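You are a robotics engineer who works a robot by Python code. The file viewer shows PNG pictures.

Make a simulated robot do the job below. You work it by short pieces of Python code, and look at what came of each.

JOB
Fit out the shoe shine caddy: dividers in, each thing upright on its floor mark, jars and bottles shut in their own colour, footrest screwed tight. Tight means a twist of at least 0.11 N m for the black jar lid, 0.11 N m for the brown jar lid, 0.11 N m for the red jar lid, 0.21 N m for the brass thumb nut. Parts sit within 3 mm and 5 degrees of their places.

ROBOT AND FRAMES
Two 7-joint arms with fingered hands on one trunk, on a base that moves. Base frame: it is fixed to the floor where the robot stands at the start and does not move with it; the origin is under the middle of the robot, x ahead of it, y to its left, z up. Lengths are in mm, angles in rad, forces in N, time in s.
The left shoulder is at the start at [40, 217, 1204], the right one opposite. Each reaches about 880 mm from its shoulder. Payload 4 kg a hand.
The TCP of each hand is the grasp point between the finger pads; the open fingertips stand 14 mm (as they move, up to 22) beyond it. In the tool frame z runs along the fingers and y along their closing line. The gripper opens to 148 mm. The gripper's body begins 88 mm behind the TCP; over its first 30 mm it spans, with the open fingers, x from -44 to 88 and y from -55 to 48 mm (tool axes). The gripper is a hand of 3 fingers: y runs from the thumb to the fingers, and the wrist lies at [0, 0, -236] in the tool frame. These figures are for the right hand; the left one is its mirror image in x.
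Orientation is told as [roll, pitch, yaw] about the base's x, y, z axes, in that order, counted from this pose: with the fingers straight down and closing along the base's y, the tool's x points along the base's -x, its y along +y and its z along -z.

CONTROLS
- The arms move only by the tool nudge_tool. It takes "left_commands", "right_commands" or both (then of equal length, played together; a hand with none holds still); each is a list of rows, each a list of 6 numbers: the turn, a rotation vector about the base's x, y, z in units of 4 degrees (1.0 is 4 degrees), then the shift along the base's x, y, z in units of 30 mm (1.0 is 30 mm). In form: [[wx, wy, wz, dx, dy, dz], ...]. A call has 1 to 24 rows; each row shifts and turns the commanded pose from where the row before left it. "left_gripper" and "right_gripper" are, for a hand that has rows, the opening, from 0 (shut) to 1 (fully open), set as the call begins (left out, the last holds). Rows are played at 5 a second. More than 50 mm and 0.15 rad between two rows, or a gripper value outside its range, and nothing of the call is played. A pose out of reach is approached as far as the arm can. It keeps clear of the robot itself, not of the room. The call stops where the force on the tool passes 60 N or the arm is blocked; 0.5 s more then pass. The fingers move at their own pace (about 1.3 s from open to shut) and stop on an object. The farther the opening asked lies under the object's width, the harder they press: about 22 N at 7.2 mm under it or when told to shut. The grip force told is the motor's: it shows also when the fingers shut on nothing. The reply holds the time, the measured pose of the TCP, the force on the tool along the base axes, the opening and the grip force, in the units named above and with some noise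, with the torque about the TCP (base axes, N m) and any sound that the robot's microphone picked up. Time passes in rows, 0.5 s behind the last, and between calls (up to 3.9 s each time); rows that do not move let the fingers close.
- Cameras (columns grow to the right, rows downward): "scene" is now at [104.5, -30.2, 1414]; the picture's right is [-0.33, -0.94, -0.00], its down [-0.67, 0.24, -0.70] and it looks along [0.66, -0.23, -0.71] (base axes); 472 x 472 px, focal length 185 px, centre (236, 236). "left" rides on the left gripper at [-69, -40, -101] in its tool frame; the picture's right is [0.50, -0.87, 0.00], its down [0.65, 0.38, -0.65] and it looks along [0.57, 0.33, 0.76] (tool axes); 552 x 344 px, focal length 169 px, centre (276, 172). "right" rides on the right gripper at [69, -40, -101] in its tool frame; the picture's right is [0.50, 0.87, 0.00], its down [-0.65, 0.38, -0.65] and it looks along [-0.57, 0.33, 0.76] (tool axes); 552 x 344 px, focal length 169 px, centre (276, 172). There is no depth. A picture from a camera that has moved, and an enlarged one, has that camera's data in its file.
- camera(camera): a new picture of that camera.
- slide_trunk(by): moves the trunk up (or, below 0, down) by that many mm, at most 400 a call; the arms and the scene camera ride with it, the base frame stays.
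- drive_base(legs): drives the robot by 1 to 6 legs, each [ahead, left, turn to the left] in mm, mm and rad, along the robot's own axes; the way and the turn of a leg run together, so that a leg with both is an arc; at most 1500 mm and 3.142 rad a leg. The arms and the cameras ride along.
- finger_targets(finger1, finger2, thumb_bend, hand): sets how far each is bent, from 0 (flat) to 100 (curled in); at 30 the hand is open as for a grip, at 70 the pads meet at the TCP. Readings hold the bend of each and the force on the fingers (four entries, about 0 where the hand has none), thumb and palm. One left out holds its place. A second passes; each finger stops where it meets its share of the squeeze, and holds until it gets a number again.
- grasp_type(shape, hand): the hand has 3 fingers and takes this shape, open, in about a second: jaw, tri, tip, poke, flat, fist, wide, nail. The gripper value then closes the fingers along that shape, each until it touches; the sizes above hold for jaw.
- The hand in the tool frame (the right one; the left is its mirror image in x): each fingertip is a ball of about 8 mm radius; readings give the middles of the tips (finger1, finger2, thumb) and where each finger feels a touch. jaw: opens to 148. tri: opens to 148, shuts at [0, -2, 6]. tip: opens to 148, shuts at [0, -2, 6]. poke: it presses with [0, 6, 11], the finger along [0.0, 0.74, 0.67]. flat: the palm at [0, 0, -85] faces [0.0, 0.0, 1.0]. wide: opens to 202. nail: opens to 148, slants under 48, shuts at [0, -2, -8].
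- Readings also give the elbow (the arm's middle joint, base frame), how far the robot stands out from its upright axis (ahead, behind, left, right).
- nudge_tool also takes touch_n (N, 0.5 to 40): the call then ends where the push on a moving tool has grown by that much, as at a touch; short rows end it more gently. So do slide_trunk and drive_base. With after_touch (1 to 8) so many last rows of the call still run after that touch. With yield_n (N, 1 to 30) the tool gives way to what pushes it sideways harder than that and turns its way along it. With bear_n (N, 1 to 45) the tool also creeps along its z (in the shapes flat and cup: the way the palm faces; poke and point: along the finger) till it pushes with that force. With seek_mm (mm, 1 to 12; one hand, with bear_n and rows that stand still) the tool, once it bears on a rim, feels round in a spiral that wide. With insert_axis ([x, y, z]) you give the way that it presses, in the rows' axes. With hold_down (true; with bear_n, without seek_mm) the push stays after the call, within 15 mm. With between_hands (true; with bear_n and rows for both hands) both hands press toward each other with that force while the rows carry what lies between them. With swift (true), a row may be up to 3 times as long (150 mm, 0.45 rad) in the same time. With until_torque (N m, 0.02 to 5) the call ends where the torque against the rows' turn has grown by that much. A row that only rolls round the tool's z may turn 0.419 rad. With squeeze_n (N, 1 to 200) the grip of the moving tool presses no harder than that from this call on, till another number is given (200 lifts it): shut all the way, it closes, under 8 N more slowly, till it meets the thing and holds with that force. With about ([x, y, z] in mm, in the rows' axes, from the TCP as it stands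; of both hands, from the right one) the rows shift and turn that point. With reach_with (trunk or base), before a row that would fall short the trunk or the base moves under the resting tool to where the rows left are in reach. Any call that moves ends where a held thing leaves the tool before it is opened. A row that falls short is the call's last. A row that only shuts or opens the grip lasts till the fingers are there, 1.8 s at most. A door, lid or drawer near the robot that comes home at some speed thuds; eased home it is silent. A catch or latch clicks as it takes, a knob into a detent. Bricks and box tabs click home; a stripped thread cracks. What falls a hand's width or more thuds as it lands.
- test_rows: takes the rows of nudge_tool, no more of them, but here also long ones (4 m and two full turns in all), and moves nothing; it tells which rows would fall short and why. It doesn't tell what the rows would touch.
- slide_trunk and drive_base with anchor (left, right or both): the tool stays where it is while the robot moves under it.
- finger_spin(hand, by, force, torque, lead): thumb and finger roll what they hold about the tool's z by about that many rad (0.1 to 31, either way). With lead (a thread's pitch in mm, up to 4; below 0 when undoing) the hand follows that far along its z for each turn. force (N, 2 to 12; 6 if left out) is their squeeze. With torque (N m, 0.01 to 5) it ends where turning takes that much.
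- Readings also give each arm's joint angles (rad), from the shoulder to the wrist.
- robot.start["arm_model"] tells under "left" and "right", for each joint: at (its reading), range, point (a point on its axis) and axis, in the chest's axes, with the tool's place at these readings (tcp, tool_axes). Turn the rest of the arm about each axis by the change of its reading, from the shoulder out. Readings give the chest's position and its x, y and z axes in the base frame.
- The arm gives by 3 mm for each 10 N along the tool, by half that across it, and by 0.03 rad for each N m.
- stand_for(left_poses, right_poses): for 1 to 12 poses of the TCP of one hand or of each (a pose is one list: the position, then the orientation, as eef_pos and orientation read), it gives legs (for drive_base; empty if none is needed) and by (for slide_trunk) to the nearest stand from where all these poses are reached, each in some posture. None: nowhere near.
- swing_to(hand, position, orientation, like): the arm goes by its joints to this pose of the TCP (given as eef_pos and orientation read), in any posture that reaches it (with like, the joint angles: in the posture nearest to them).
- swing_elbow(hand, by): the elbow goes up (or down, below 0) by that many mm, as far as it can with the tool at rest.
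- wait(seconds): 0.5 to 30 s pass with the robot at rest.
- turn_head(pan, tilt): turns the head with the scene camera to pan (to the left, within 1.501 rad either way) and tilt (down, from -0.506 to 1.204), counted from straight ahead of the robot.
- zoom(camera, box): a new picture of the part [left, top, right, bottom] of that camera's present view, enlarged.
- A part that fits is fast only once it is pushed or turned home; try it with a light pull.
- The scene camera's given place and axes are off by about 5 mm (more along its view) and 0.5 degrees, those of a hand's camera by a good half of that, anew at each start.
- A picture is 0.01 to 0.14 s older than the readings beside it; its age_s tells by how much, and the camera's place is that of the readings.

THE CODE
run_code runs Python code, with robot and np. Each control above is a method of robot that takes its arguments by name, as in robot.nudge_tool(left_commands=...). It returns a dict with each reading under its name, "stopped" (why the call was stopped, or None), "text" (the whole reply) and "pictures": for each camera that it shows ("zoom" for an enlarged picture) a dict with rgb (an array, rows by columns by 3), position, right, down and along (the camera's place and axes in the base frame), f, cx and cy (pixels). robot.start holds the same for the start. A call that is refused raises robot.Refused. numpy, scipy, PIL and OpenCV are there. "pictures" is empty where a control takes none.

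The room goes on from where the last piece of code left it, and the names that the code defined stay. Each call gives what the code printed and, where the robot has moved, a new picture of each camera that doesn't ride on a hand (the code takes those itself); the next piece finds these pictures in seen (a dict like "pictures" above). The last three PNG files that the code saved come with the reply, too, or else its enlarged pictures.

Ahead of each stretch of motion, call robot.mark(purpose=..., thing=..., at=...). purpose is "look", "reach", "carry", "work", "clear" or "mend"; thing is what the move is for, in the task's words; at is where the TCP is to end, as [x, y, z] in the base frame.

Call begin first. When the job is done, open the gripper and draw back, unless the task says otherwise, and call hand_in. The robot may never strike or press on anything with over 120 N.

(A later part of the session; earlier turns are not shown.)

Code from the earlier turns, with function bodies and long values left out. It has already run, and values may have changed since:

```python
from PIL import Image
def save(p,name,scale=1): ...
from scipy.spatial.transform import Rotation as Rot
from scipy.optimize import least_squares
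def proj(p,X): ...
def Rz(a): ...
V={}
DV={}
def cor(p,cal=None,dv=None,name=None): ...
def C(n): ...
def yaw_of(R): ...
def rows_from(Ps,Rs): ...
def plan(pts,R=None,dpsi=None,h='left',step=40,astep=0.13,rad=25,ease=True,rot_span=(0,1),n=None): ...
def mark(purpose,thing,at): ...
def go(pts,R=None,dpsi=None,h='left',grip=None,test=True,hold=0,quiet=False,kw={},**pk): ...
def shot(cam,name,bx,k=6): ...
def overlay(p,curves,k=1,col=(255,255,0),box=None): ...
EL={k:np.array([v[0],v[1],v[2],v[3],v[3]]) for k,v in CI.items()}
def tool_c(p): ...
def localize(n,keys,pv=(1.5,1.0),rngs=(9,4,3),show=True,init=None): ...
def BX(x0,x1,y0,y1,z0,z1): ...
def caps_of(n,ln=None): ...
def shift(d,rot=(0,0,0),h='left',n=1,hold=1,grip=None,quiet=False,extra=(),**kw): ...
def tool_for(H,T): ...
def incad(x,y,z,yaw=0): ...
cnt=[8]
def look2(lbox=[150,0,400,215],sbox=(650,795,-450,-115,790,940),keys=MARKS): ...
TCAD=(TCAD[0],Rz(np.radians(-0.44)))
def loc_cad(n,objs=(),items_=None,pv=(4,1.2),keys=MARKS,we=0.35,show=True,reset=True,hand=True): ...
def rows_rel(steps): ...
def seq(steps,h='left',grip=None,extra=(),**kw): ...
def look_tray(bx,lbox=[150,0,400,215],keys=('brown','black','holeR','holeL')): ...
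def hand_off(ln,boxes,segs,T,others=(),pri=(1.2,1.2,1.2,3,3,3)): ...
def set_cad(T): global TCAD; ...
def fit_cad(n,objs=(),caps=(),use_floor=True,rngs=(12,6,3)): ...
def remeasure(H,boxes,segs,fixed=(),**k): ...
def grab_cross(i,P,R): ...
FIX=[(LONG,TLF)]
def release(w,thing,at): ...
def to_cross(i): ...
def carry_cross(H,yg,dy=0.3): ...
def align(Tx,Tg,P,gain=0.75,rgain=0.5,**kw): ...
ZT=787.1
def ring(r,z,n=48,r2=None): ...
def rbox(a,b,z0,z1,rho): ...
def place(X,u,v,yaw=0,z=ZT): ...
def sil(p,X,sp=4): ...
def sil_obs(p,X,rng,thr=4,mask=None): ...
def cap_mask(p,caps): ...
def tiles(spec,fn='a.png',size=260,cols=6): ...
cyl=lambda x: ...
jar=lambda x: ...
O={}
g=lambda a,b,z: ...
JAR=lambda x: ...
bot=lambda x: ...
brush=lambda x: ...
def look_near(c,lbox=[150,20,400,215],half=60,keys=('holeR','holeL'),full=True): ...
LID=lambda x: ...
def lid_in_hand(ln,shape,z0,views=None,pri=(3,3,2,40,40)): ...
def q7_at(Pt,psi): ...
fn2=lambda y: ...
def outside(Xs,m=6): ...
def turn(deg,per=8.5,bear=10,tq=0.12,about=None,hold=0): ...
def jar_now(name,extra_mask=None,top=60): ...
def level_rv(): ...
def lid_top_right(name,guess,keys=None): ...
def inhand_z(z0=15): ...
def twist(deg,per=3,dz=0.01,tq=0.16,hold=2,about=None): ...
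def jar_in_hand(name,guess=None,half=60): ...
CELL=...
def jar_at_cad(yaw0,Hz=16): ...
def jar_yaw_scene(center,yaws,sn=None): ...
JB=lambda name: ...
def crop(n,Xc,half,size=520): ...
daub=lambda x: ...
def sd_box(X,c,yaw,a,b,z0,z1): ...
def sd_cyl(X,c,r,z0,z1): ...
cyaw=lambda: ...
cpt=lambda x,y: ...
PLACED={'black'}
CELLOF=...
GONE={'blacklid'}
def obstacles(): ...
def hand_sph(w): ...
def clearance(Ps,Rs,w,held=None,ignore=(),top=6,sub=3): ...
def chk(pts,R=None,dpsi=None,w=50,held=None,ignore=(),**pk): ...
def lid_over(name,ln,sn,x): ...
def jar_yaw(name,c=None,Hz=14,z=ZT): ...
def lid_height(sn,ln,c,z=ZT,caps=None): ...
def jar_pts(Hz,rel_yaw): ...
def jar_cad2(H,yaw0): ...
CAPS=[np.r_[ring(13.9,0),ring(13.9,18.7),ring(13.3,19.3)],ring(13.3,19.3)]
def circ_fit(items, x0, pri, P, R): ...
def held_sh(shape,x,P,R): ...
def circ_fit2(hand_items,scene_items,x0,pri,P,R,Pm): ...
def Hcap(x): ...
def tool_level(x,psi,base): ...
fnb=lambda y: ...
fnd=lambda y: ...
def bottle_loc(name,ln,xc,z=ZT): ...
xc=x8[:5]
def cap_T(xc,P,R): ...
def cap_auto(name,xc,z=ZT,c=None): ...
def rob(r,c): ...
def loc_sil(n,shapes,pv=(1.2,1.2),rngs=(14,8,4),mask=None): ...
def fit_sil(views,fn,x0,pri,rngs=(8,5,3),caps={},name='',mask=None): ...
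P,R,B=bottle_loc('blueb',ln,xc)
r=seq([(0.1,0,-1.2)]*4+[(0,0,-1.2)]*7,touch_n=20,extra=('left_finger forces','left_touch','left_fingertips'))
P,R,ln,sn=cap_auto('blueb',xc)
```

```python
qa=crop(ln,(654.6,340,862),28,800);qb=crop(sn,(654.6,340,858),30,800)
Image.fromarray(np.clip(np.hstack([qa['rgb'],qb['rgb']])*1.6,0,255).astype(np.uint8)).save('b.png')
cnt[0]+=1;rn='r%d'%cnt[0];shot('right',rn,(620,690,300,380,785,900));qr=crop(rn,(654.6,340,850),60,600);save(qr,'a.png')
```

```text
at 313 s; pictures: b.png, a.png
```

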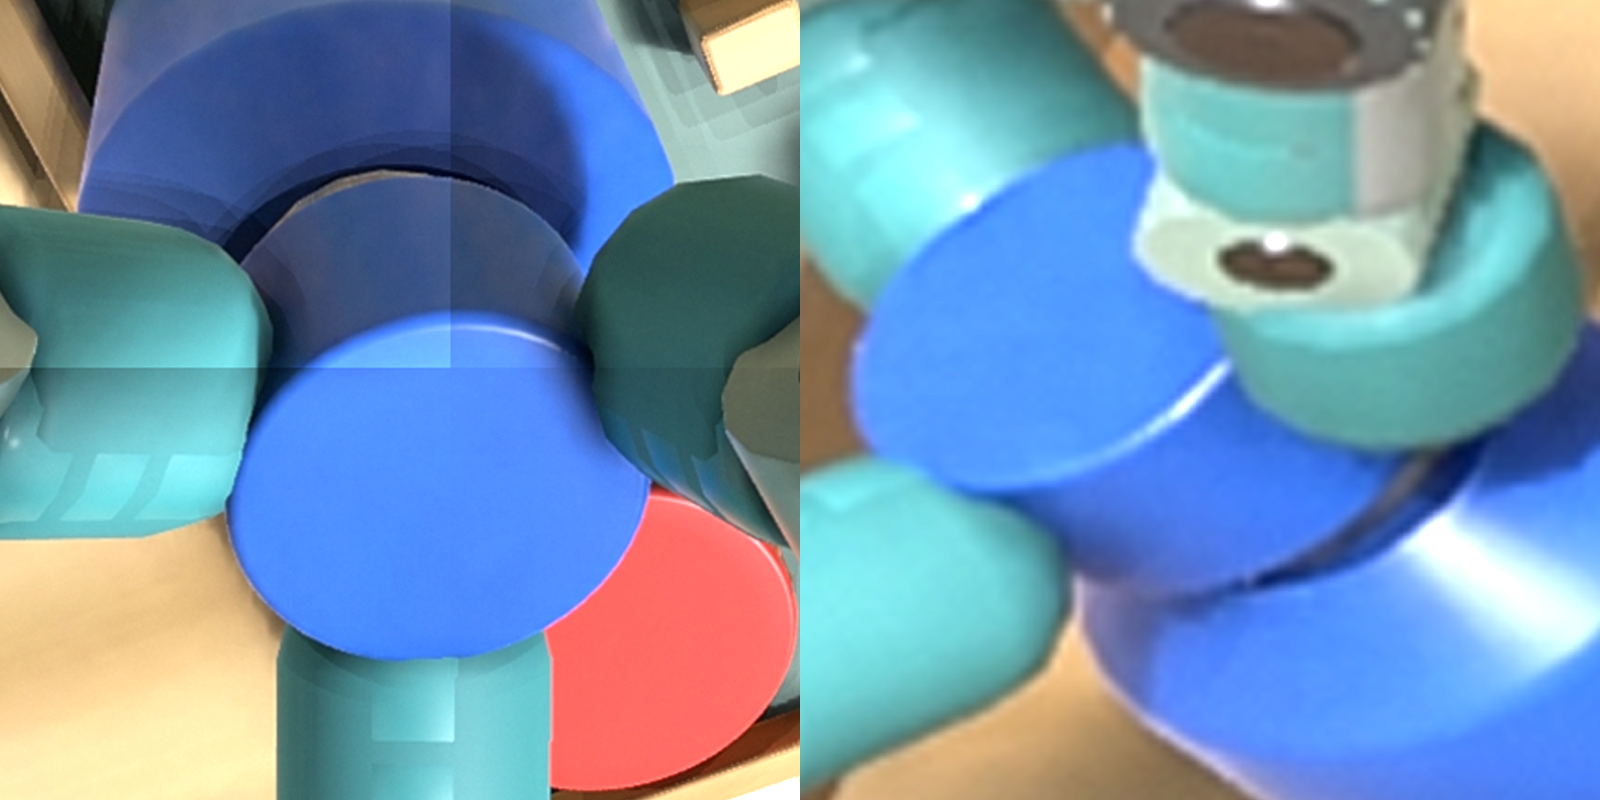

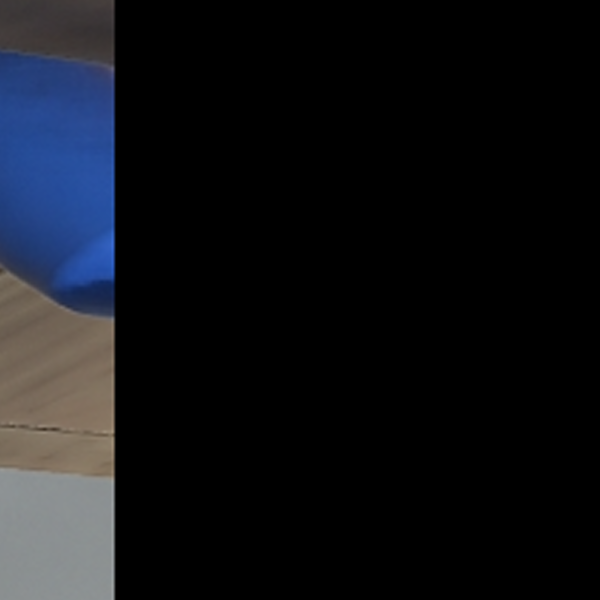

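```python
P,R=tool_c(C(ln))
x8=circ_fit2([(qa,13.8,18.9,[(460,311),(226,510),(650,485),(400,660),(330,345),(560,332),(290,625),(560,620),(625,555)]),(qa,13.9,0,[(415,177),(300,210),(520,203),(248,255),(575,260)])],
 [(qb,13.8,18.9,[(51,375),(140,215),(320,143),(195,490),(330,450),(80,445),(410,385)]),(qb,13.9,0,[(370,598),(500,545),(580,485),(300,580)])],[-1.7,-1.8,17.6,-108,38,.01,.01,.01],[3,3,3,60,60,.5,.5,.5],P,R,P)
xc=x8[:5];sh=held_sh(CAPS,xc,P,R);tiles([(ln,sh+B),(sn,held_sh(CAPS,xc,P+x8[5:],R)+B)],size=700,cols=2)
print('cap base',P+R@xc[:3],'axis',-R@Hcap(xc)[1][:,2]*57.3)
```

```text
[  -3.    -2.8   15.3 -141.2  -37.5   -0.3   -0.2   -0.4] [ 0.7  3.2  0.3 -1.6  2.8  0.3  0.9  0.3  0.6 -2.2 -2.2  0.4 -1.5  1.8 -0.3  4.2  0.6  4.1  4.2 -2.   1.1  3.1 -2.7 -2.3 -2.5 -0.4 -0.3 -0.8 -0.6 -1.3 -0.6
 -0.5 -0.8]
cap base [654.7 339.4 855.4] axis [-4.2 -3.2 57.1]
at 313 s; pictures: a.png
```

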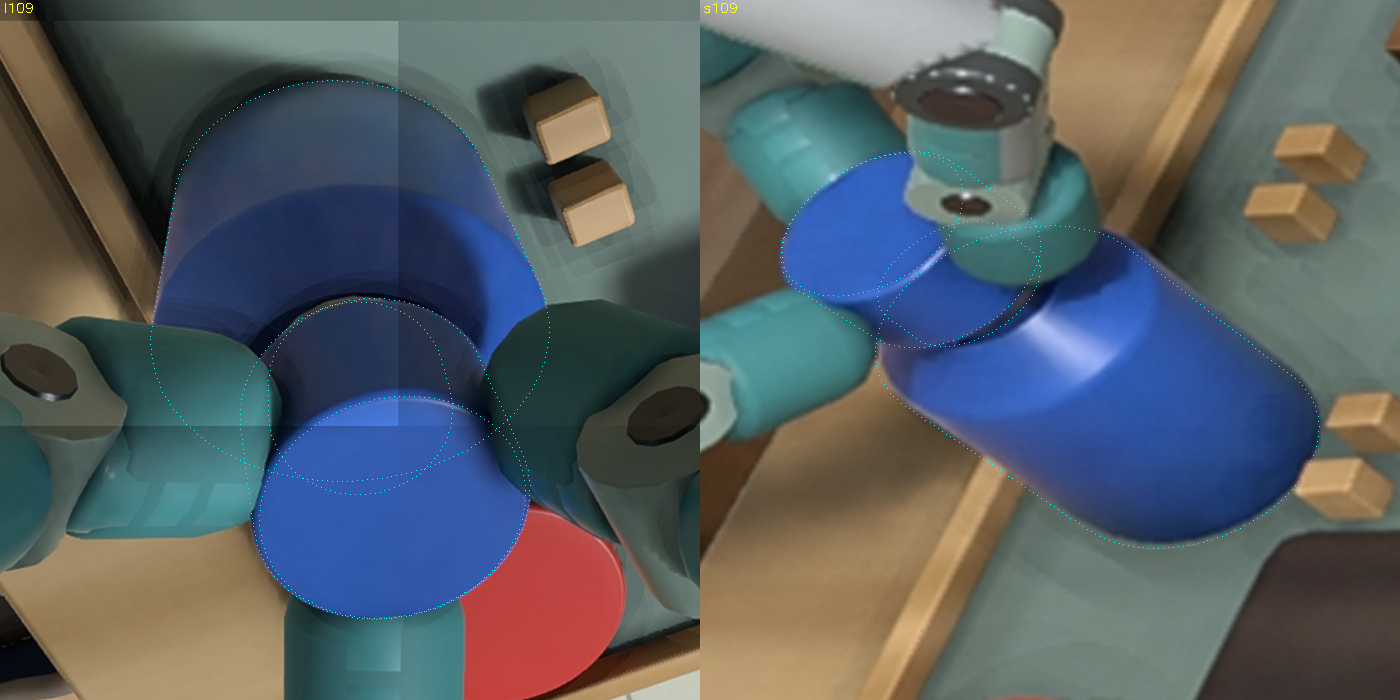

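```python
mark('mend','blue cap',(654.6,340,872))
r=seq([(0.5,0.5,2.2),(0,0,0)],extra=('left_finger forces',))
ln,sn=look_near((655,340,850),lbox=[190,40,370,215],full=False);P,R,B=bottle_loc('blueb',ln,xc)
qa=crop(ln,(654.6,340,862),28,800);qb=crop(sn,(654.6,340,858),30,800)
Image.fromarray(np.clip(np.hstack([overlay(qa,[]),qb['rgb']])*1.6,0,255).astype(np.uint8)).save('b.png');print('cap base',P+R@xc[:3],'axis',-R@Hcap(xc)[1][:,2]*57.3)
```

```text
t 313.2 stop None | left uvz [651.7 344.1 870.9] rpy [-5.73, -2.29, 8.26] F [-0.3 -0.5  5.1] Tq [0.006, -0.041, 0.0] w 31.4 gf 21.8
    left_finger forces [20.0, 19.4, 0.0, 0.0, 20.5, 0.1]
l111 loc [-0.7  0.2  0.   0.8  1.2  0.6] med 0.52 139 tool [650.3 343.4 870.6]
cap base [654.5 339.7 855.9] axis [-4.2 -3.1 57.1]
at 313 s; pictures: scene, b.png
```

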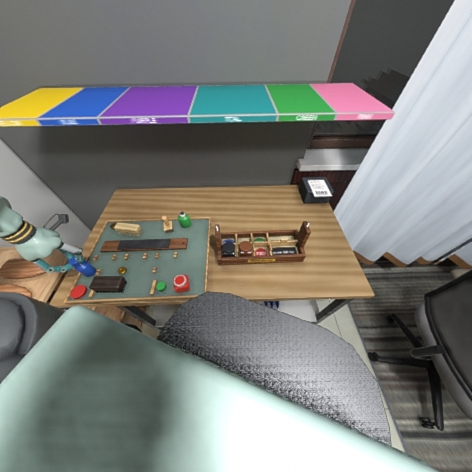

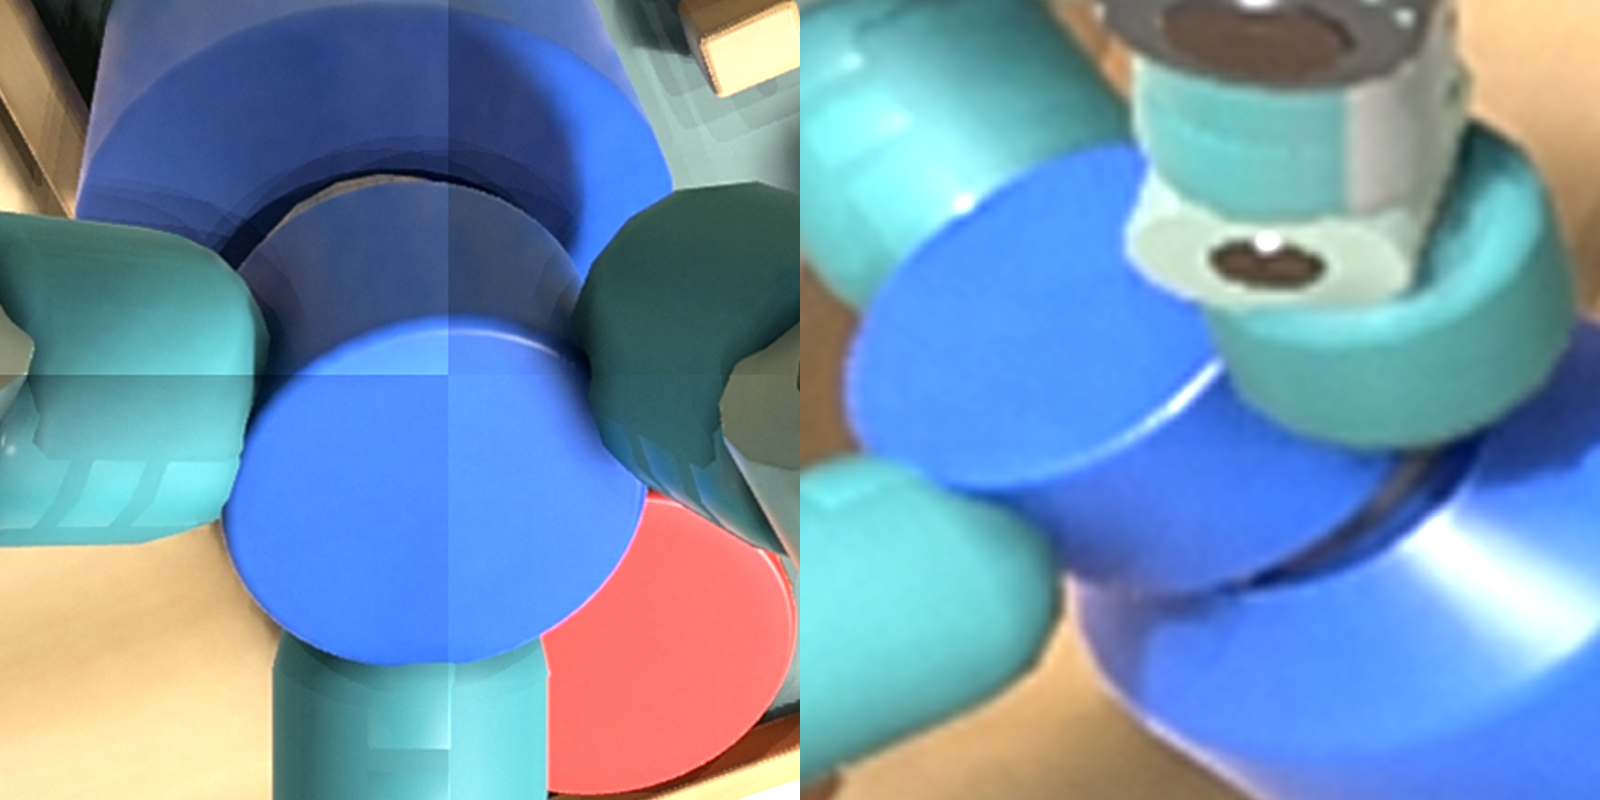

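```python
r=shift((0,0,0.8),hold=0,grip=40);assert r['left_finger_force']<2
lv=level_rv()
r=shift((4.0,-3.1,1.0),lv,n=2,hold=1,extra=('left_touch',))
ln,sn=look_near((655,340,850),lbox=[190,40,370,215],full=False);P,R,B=bottle_loc('blueb',ln,np.array([0,0,17,0,0]))
qa=crop(ln,(654.6,340,862),28,800);qb=crop(sn,(654.6,340,858),30,800)
Image.fromarray(np.clip(np.hstack([overlay(qa,[]),qb['rgb']])*1.6,0,255).astype(np.uint8)).save('b.png')
```

```text
t 315.5 stop None | left uvz [651.4 343.6 869.1] rpy [-5.61, -2.06, 8.32] F [-0.3  0.2  0.6] Tq [-0.047, 0.034, 0.0] w 39.5 gf 0.1
t 316.4 stop None | left uvz [655.5 338.9 870.3] rpy [-0.11, -0.06, 8.26] F [ 0.6 -0.4 -0.1] Tq [-0.029, 0.042, -0.02] w 39.8 gf 0.0
    left_touch None
l112 loc [ 0.1 -0.1 -0.2  0.5 -0.   0.5] med 0.45 136 tool [655.1 339.7 871.1]
at 316 s; pictures: scene, b.png
```

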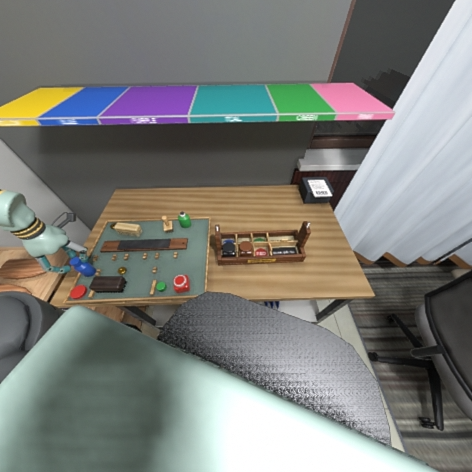

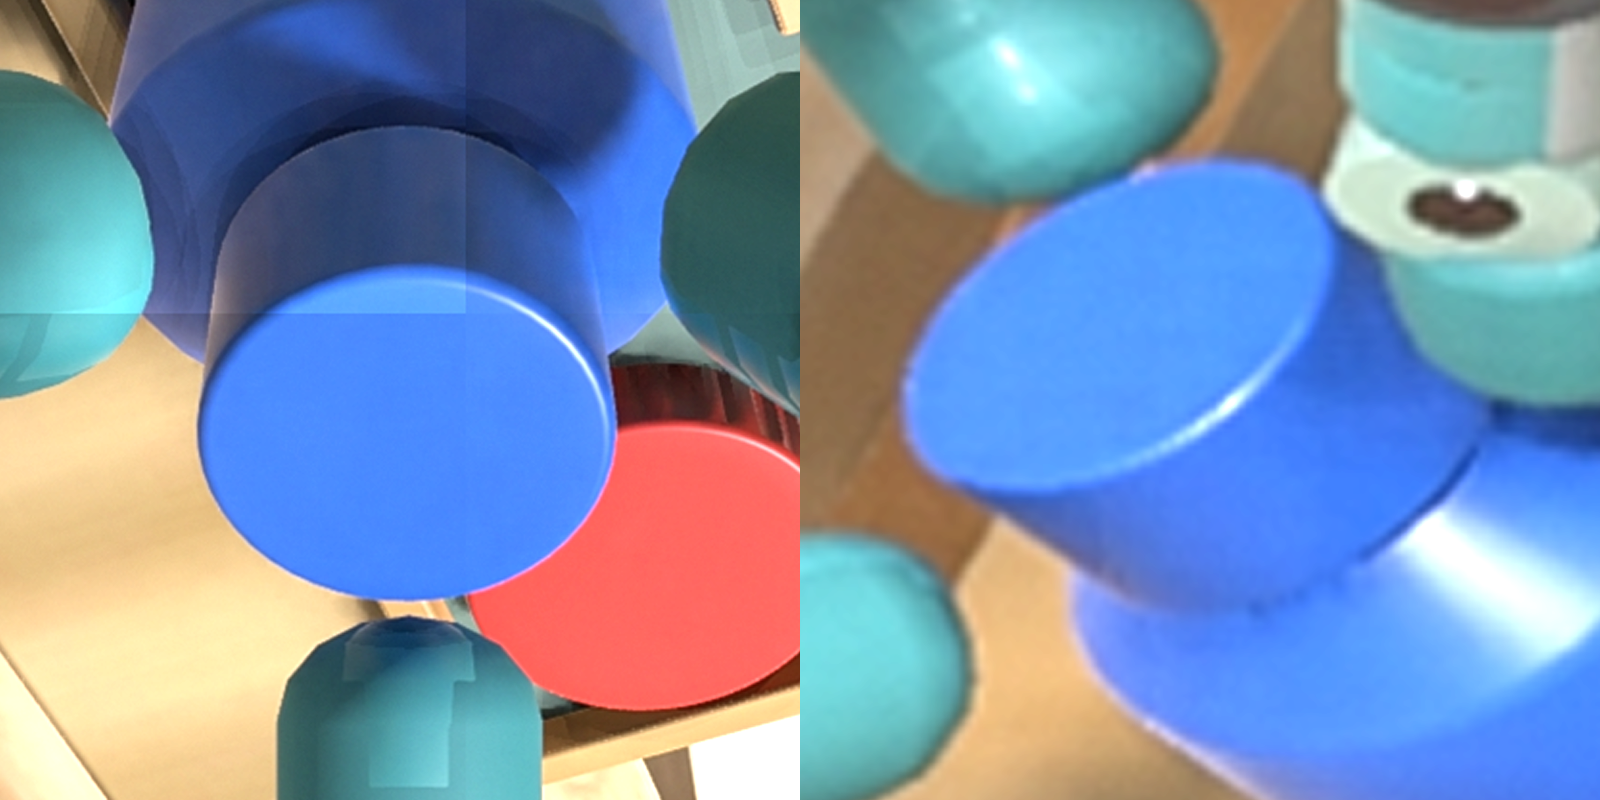

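```python
def cap_world(views,c,z0,cp,pri=(2,2,3,40,40),rngs=(10,6,3)):
    fn=lambda y:[X@Rot.from_rotvec([y[3]/1000,y[4]/1000,0]).as_matrix().T+y[:3] for X in CAPS]
    y=fit_sil(views,fn,[*c,z0,0,0],pri,rngs=rngs,caps={n:cp for n in views},name='cap');return y,fn(y)
y,sh=cap_world([ln,sn],(654.6,340),851,caps_of(ln));tiles([(ln,sh+B),(sn,sh+B)],size=700,cols=2)
```

```text
cap [655.4, 339.6, 849.9, 33.7, -21.5] med 0.51 314
at 316 s; pictures: a.png
```

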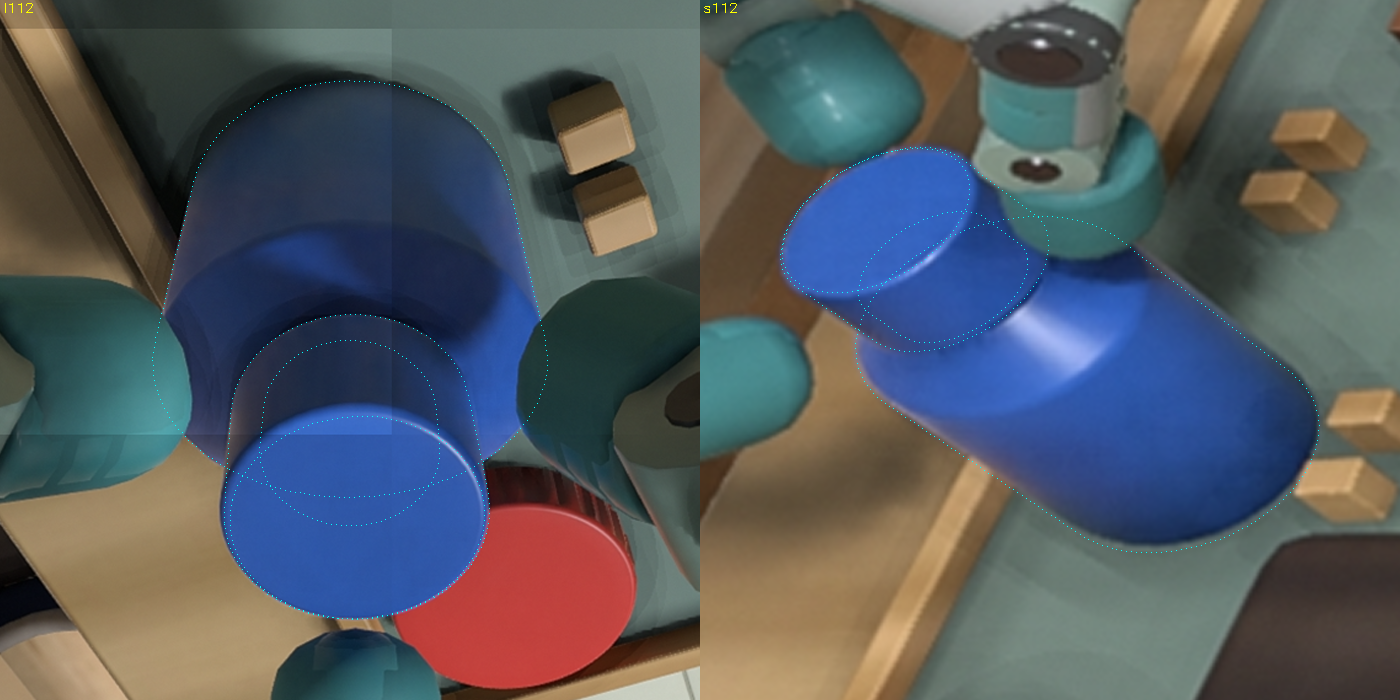

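```python
mark('work','blue cap',(655.2,339.7,863))
r=shift((0.1,-0.1,-3.5),hold=2,grip=0,squeeze_n=22,extra=('left_fingertips','left_touch'))
r=seq([(0,0,-1.2)]*12,touch_n=20,extra=('left_finger forces','left_touch','left_fingertips'))
print([l for l in r['text'].split('\n') if 'sound' in l or 'click' in l])
ln,sn=look_near((655,340,850),lbox=[190,40,370,215],full=False)
b=O['blueb'].copy();fnb=lambda y:bot([y[0],y[1],*b[2:9],y[2]])[:1]
yb=fit_sil([sn],fnb,[b[0],b[1],b[9]],[2,2,3],caps={sn:caps_of(ln)},name='blue bottle',mask=outside([X+[655,340,848] for X in CAPS[:1]],4));O['blueb'][[0,1,9]]=yb
P,R,B=bottle_loc('blueb',ln,np.array([0,0,16,0,0]))
y,sh=cap_world([ln,sn],yb[:2],848,caps_of(ln),pri=(.7,.7,3,10,10));tiles([(ln,sh+B),(sn,sh+B)],size=700,cols=2)
```

```text
t 317.7 stop None | left uvz [656.1 339.2 866.3] rpy [-0.11, -0.06, 8.15] F [-0.6  0.2  0.4] Tq [0.001, 0.022, -0.01] w 24.4 gf 21.7
    left_fingertips [[-17.6, 8.9, 4.7], [17.0, 9.5, 5.6], [-0.3, -18.0, 4.9]]
    left_touch [[-12.3, 8.0, 5.4], [12.7, 6.7, 4.3], [0.4, -13.3, 4.7]]
t 320.8 stop stopped in row 12 (left hand): the force on the tool changed by as much as was asked; the commanded pose now lies on the row's line, as far along as the tool got | left uvz [656.5 339.1 863.1] rpy [0.0, -0.17, 8.15] F [-0.7 -0.5  7. ] Tq [0.063, 0.005, -0.03] w 25.6 gf 22.5
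    left_finger forces [20.4, 24.0, 0.1, 0.0, 22.8, 0.0]
    left_touch [[-11.7, 8.4, 4.8], [12.6, 8.1, 3.9], [-0.1, -13.2, 4.1]]
    left_fingertips [[-15.7, 8.3, 4.8], [17.0, 9.5, 5.6], [0.1, -17.1, 5.4]]
    heard snap
[]
blue bottle [655.7, 341.2, -19.9] med 0.3 65
l113 loc [-0.3 -0.5 -0.3 -0.4  0.8  0.8] med 0.58 126 tool [657.3 340.1 863.4]
cap [656.8, 341.0, 848.5, 16.3, 19.7] med 0.58 157
at 321 s; pictures: scene, a.png
```

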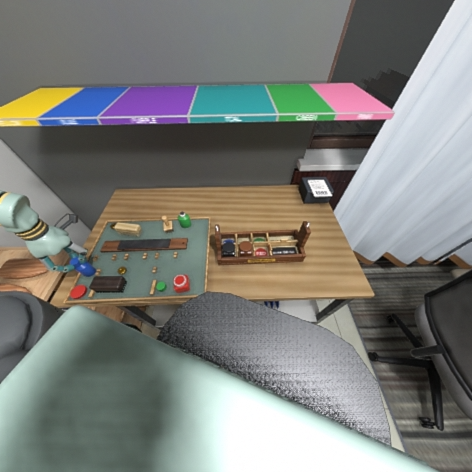

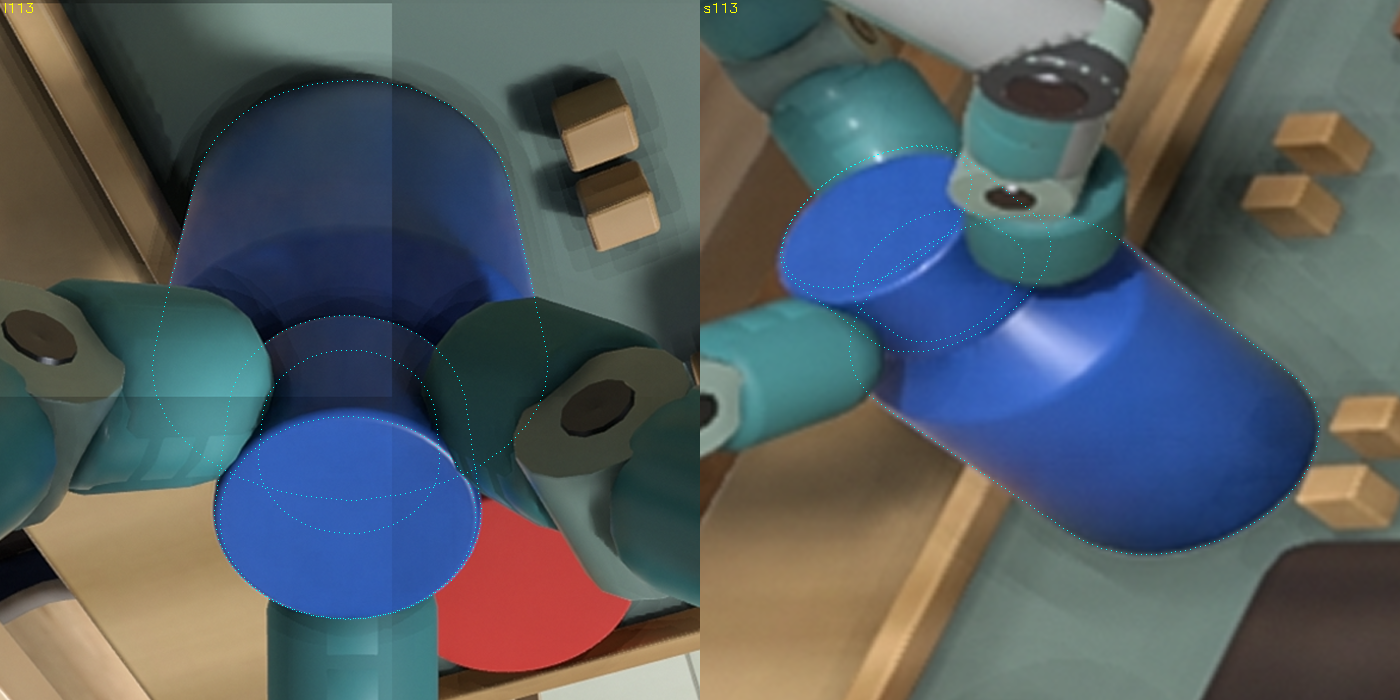

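```python
mark('work','blue cap',(656,340,875))
r=seq([(0,0,2),(0,0,3),(0,0,4),(0,0,4),(0,0,0),(0,0,0),(0,0,0)],extra=('left_mean force',))
ln,sn=look_near((655,340,850),lbox=[190,40,370,215],full=False);cp=caps_of(ln);P,R=tool_c(C(ln))
BP=O['blueb'][2:9].copy()
def BOT(y):  # u,v,z of base, yaw, tilts (mrad) ; capped bottle
    Rt=Rot.from_rotvec([y[4]/1000,y[5]/1000,0]).as_matrix()@Rz(np.radians(y[3]))
    return [X@Rt.T+y[:3] for X in (bot([0,0,*BP,0])[0]-[0,0,ZT],CAPS[0]+[0,0,61],CAPS[1]+[0,0,61])]
y=fit_sil([ln,sn],BOT,[P[0],P[1],P[2]-76.3,-20,0,0],[2,2,3,5,30,30],rngs=(12,6,3),caps={ln:cp,sn:cp},name='bottle');print(P)
tiles([(ln,BOT(y)),(sn,BOT(y))],size=700,cols=2)
```

```text
t 322.3 stop None | left uvz [655.1 340.4 874.1] rpy [-0.11, -0.06, 8.15] F [-0.6  0.3 -0.2] Tq [-0.007, -0.035, -0.01] w 25.3 gf 22.1
    left_mean force [0.32, 0.24, -0.45]
bottle [654.3, 341.0, 796.8, -16.9, -1.4, 9.7] med 0.6 362
[655.  340.4 873.3]
at 322 s; pictures: scene, a.png
```

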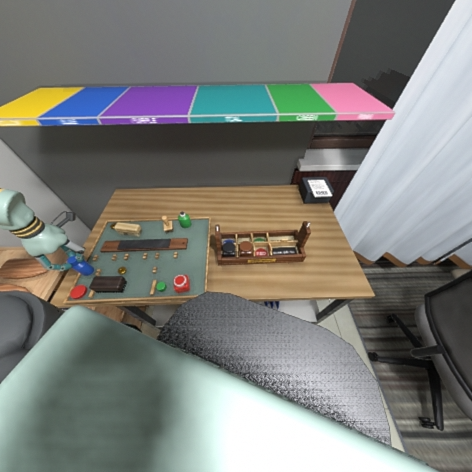

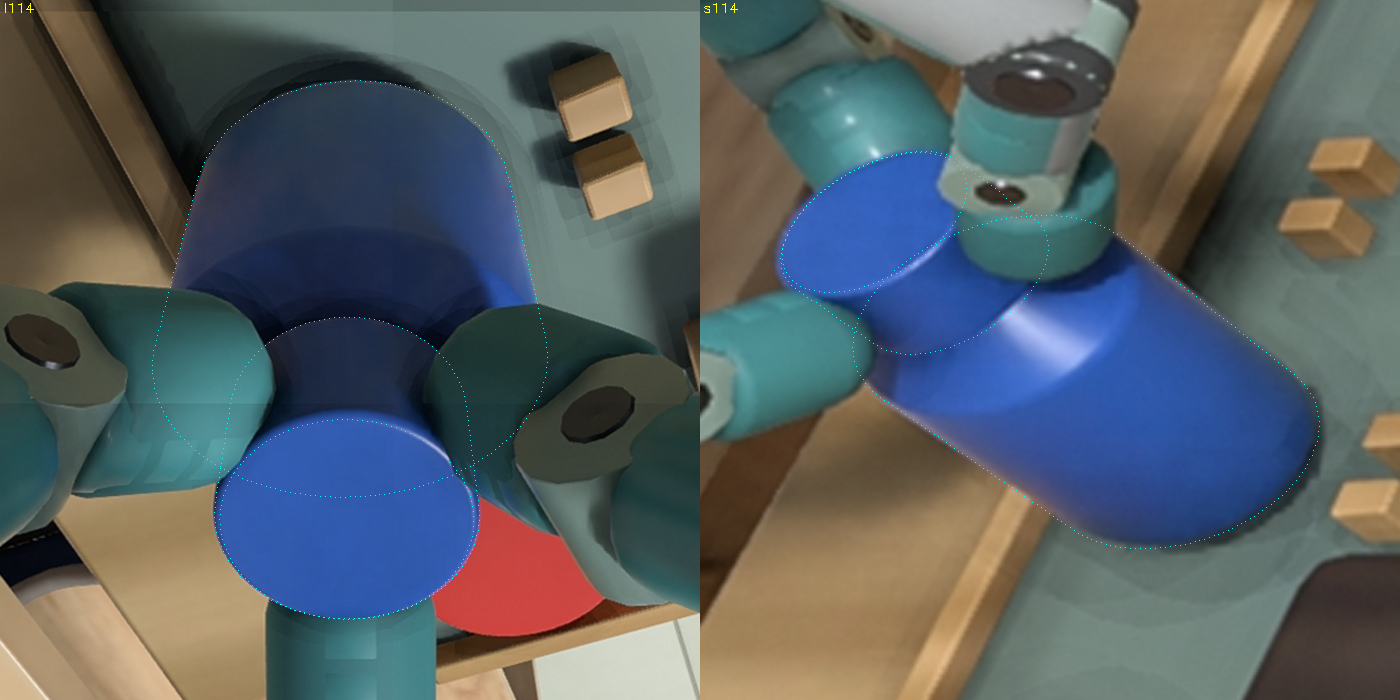

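```python
GONE.add('bluecap')
Tb=(y[:3],Rot.from_rotvec([y[4]/1000,y[5]/1000,0]).as_matrix()@Rz(np.radians(-18)))
Hb=(R.T@(Tb[0]-P),R.T@Tb[1]);held=(np.concatenate(BOT(y)[:1])-P)@R
Pg,Rg=tool_for(Hb,incad(30.75,115,36));print(Pg,yaw_of(Rg))
pts=[(657,338,905),(790,60,918),(822,-120,918),(800,-180,915),Pg]
pk=dict(step=40,rad=35)
chk(pts,Rg,None,26,held=held,ignore=('blueb','rim'),**pk)
Pe,Re=tool_for(Hb,incad(30.75,117.7,0));clearance([Pg,Pe],[Rg,Re],34,ignore=('blueb',))
Ps,Rs=plan(pts,Rg,**pk);print(robot.test_rows(left_commands=rows_from(Ps,Rs))['text'])
```

```text
[ 756.8 -168.5  909. ] 26.885400512479286
clear: [('post+1', 6.9, [757, -169, 909]), ('caddy', 7.0, [757, -169, 909]), ('black', 12.4, [757, -169, 909]), ('shelf', 25.3, [817, -92, 918]), ('bars', 27.9, [655, 340, 874]), ('brown', 28.4, [757, -169, 909])] 17 rows
clear: [('black', 8.6, [757, -166, 873]), ('post+1', 12.1, [757, -166, 873]), ('caddy', 31.8, [757, -166, 873]), ('tabs', 34.6, [757, -166, 873]), ('brown', 40.1, [757, -166, 873]), ('rim', 85.7, [757, -166, 873])] 1 rows
every row is in reach
left fingertips at the last pose, as now bent (base frame): [[647.0, -442.0, 904.0], [613.0, -443.0, 904.0], [631.0, -469.0, 904.0]]
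at 322 s; pictures: scene
```

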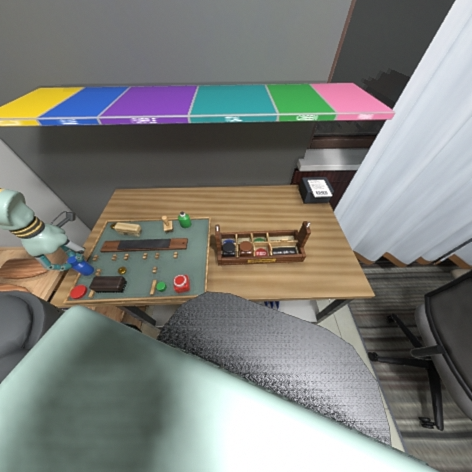

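```python
Pg=Pg+[0,-1,2];pts[-1]=Pg
mark('carry','blue bottle',(756.8,-166,873))
r=go(pts,Rg,hold=1,**pk)
def placed_boxes():
    out=[]
    for k in PLACED:
        T=incad(*CELL[CELLOF[k]],0)
        if k in('black','brown','red'): out.append(([BX(-24,24,-24,24,0,55)],T))
        elif k in('blueb','greenb'): out.append(([BX(-19.5,19.5,-24.5,24.5,0,56),BX(-14,14,-14,14,56,81)],T))
        elif k=='daub': out.append(([BX(-17,17,-23,23,0,30),BX(-10.5,10.5,-10.5,10.5,30,78)],T))
        else: out.append(([BX(-O[k][3]/2,O[k][3]/2,-49.5,49.5,0,47)],T))
    return out
def relc(y): return np.r_[TCAD[1].T@(np.array(y[:3])-TCAD[0]),y[3]-cyaw(),np.degrees(np.array(y[4:6])/1000)]
def bottle_at_cad(Hb,fit=True):
    ln,sn=look2(keys=[k for k in('GREEN','RED','holeR','holeL') if k in EL]);P,R=tool_c(C(ln));T=(P+R@Hb[0],R@Hb[1])
    loc_cad(ln,[([BX(-19.5,19.5,-24.5,24.5,0,56),BX(-14,14,-14,14,56,81)],T)]+placed_boxes()+FIX,pv=(1.2,1.2),keys=[k for k in('GREEN','RED') if k in EL]);cp=caps_of(ln);P,R=tool_c(C(ln));T=(P+R@Hb[0],R@Hb[1])
    e=Rot.from_matrix(T[1]).as_euler('ZYX');ax=T[1][:,2];y0=[*T[0],np.degrees(e[0]),-ax[1]*1000,ax[0]*1000]
    print('by hand pose',relc(y0))
    y=np.array(y0)
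    if fit: y=fit_sil([ln,sn],lambda y:BOT(y)[:2],y0,[1,1,1,4,15,15],rngs=(8,5,3),caps={ln:cp,sn:cp},name='bottle');print('fit',relc(y))
    tiles([(ln,BOT(y)),(sn,BOT(y))],size=700,cols=2);return y,P,R,ln,sn
y,P,R,ln,sn=bottle_at_cad(Hb)
```

```text
t 327.1 stop None | left uvz [ 756.7 -169.2  910.5] rpy [-0.23, -0.29, 26.82] F [ 1.3  1.  -0.7] Tq [-0.026, 0.011, -0.01] w 24.7 gf 21.8
s115 {'GREEN': 27, 'RED': 27} rms 0.15 [-0.1 -0.   0.1 -0.1  0.1  0. ]
l115 [(118, 0.07), (233, 1.3)] [ 0.5 -1.4 -0.2  0.3  0.4 -0.9] sd [0.8 0.9 0.5 0.2 0.2 0.2]
by hand pose [ 30.  113.4  38.3  -0.1  -0.1   0.2]
bottle [756.5, -169.9, 833.8, -1.5, -13.2, -12.1] med 0.46 283
fit [ 30.6 113.   37.4  -2.1  -0.8  -0.7]
at 327 s; pictures: scene, a.png
```

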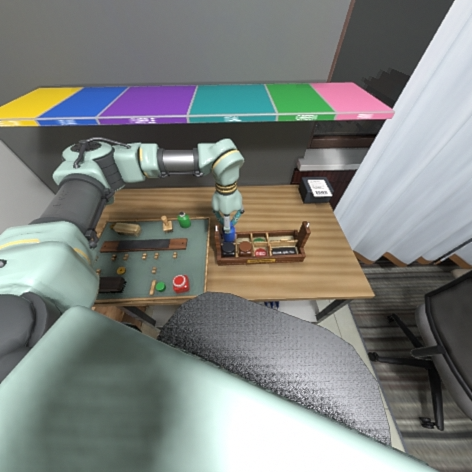

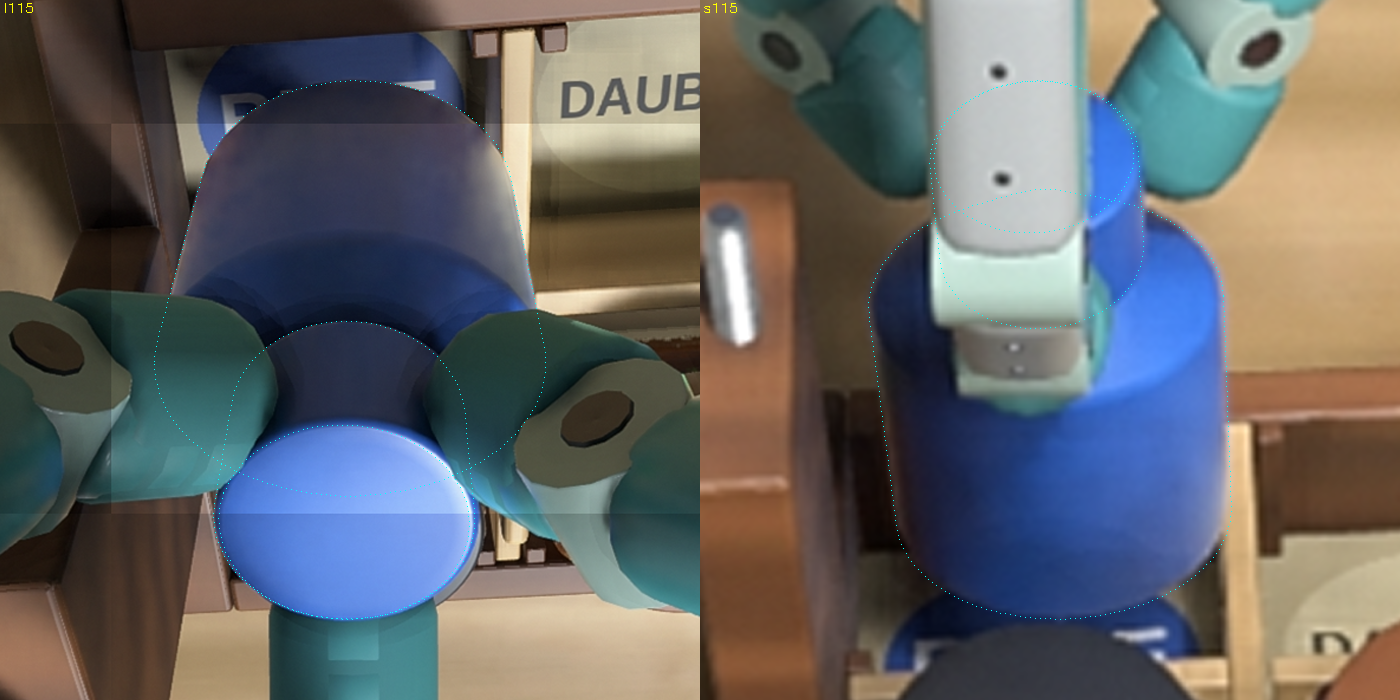

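```python
r=seq([(0.2,2.5,-1,0,0,0.8),(0.1,1.6,-3,0,0,0.7),(0,0,-6),(0,0,-8),(0,0,-8),(0,0,-6)],touch_n=3)
y,P,R,ln,sn=bottle_at_cad(Hb)
```

```text
t 329.3 stop None | left uvz [ 757.6 -164.5  880.5] rpy [-0.11, -0.23, 28.43] F [-0.3 -0.3 -0.9] Tq [-0.02, -0.03, 0.03] w 24.7 gf 21.7
s116 {'GREEN': 27, 'RED': 27} rms 0.13 [-0.1 -0.1  0.  -0.1  0.   0. ]
l116 [(38, 0.08), (164, 1.91)] [-0.4 -0.   0.   0.1  0.2  1.2] sd [1.1 1.  0.6 0.2 0.2 0.2]
by hand pose [ 30.7 118.8   7.6   1.5  -0.    0.2]
bottle [757.1, -164.3, 803.9, 2.0, -4.7, -5.9] med 0.37 221
fit [ 31.3 118.6   7.4   1.4  -0.3  -0.3]
at 329 s; pictures: scene, a.png
```

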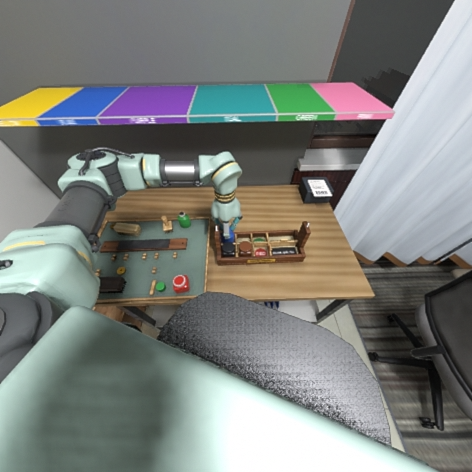

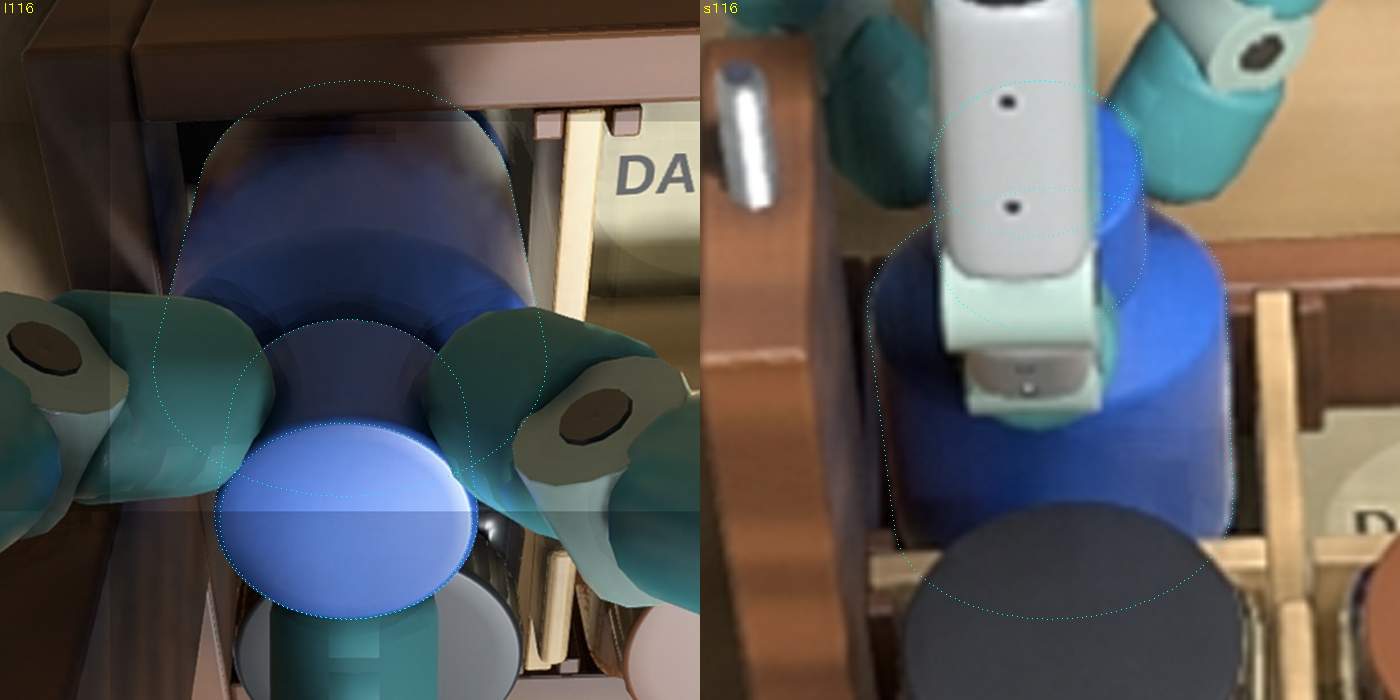

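```python
r=seq([(-0.2,-0.8,-3,0,0,-0.7),(0,0,-2.5),(0,0,-1.5),(0,0,-1),(0,0,-1),(0,0,-1)],touch_n=2.5)
y,P,R,ln,sn=bottle_at_cad(Hb)
```

```text
t 331.0 stop stopped in row 6 (left hand): the force on the tool changed by as much as was asked; the commanded pose now lies on the row's line, as far along as the tool got | left uvz [ 759.  -165.7  872.8] rpy [-0.11, -0.23, 27.86] F [ 0.  -0.1  2.3] Tq [0.009, 0.004, -0.03] w 25.1 gf 21.7
s117 {'GREEN': 27, 'RED': 27} rms 0.14 [-0.  -0.1  0.1 -0.1  0.  -0. ]
l117 [(42, 0.09), (155, 1.67)] [-0.   0.5  0.1  0.  -0.4 -0.7] sd [1.  1.2 0.6 0.2 0.2 0.2]
by hand pose [ 31.2 117.    0.1   1.   -0.1   0.3]
bottle [757.3, -165.9, 796.7, 0.9, -3.4, 2.2] med 0.28 207
fit [ 31.5 117.    0.3   0.3  -0.2   0.1]
at 331 s; pictures: scene, a.png
```

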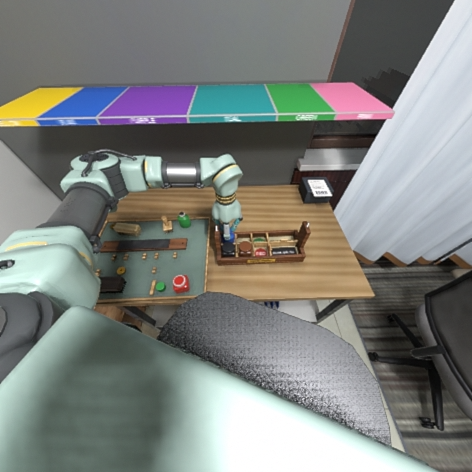

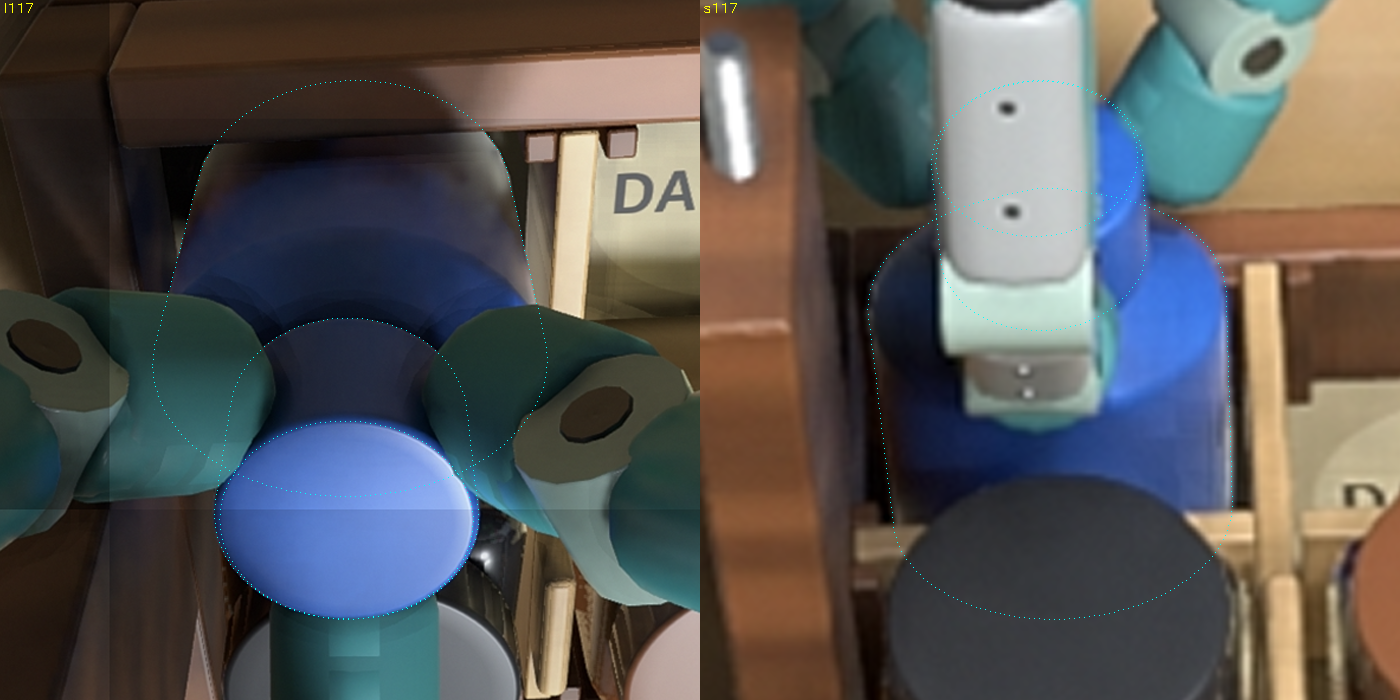

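```python
release(35,'blue bottle',(758,-166,905))
r=seq([(0,0,4),(0,0,9),(0,-0.5,12),(1,-1,8)])
PLACED.add('blueb')
ln,sn=look_near((700,-200,850),lbox=[150,0,400,215],full=True);localize(sn,('holeR','holeL','GREEN','RED'))
save(V[sn],'a.png',1.0)
d=O['pale'].copy();fnd=lambda y:brush([*y,*d[3:]]);yd=fit_sil([sn],fnd,d[:3],[5,5,5],name='pale');tiles([(sn,fnd(yd))],fn='b.png',size=500,cols=1)
```

```text
released: w 33.6 gf 0.0 max finger force 0.1 F [0.4, 0.3, 0.8]
t 333.8 stop None | left uvz [ 758.7 -167.8  906.3] rpy [-0.11, -0.23, 27.97] F [ 1.  -0.5  0. ] Tq [0.0, 0.0, 0.02] w 34.8 gf 0.2
s118 {'holeR': 24, 'holeL': 24, 'GREEN': 27, 'RED': 27} rms 0.21 [-0.1 -0.1 -0.1  0.   0.   0. ]
pale [833.3, 245.6, -11.0] med 0.52 99
at 334 s; pictures: scene, a.png, b.png
```

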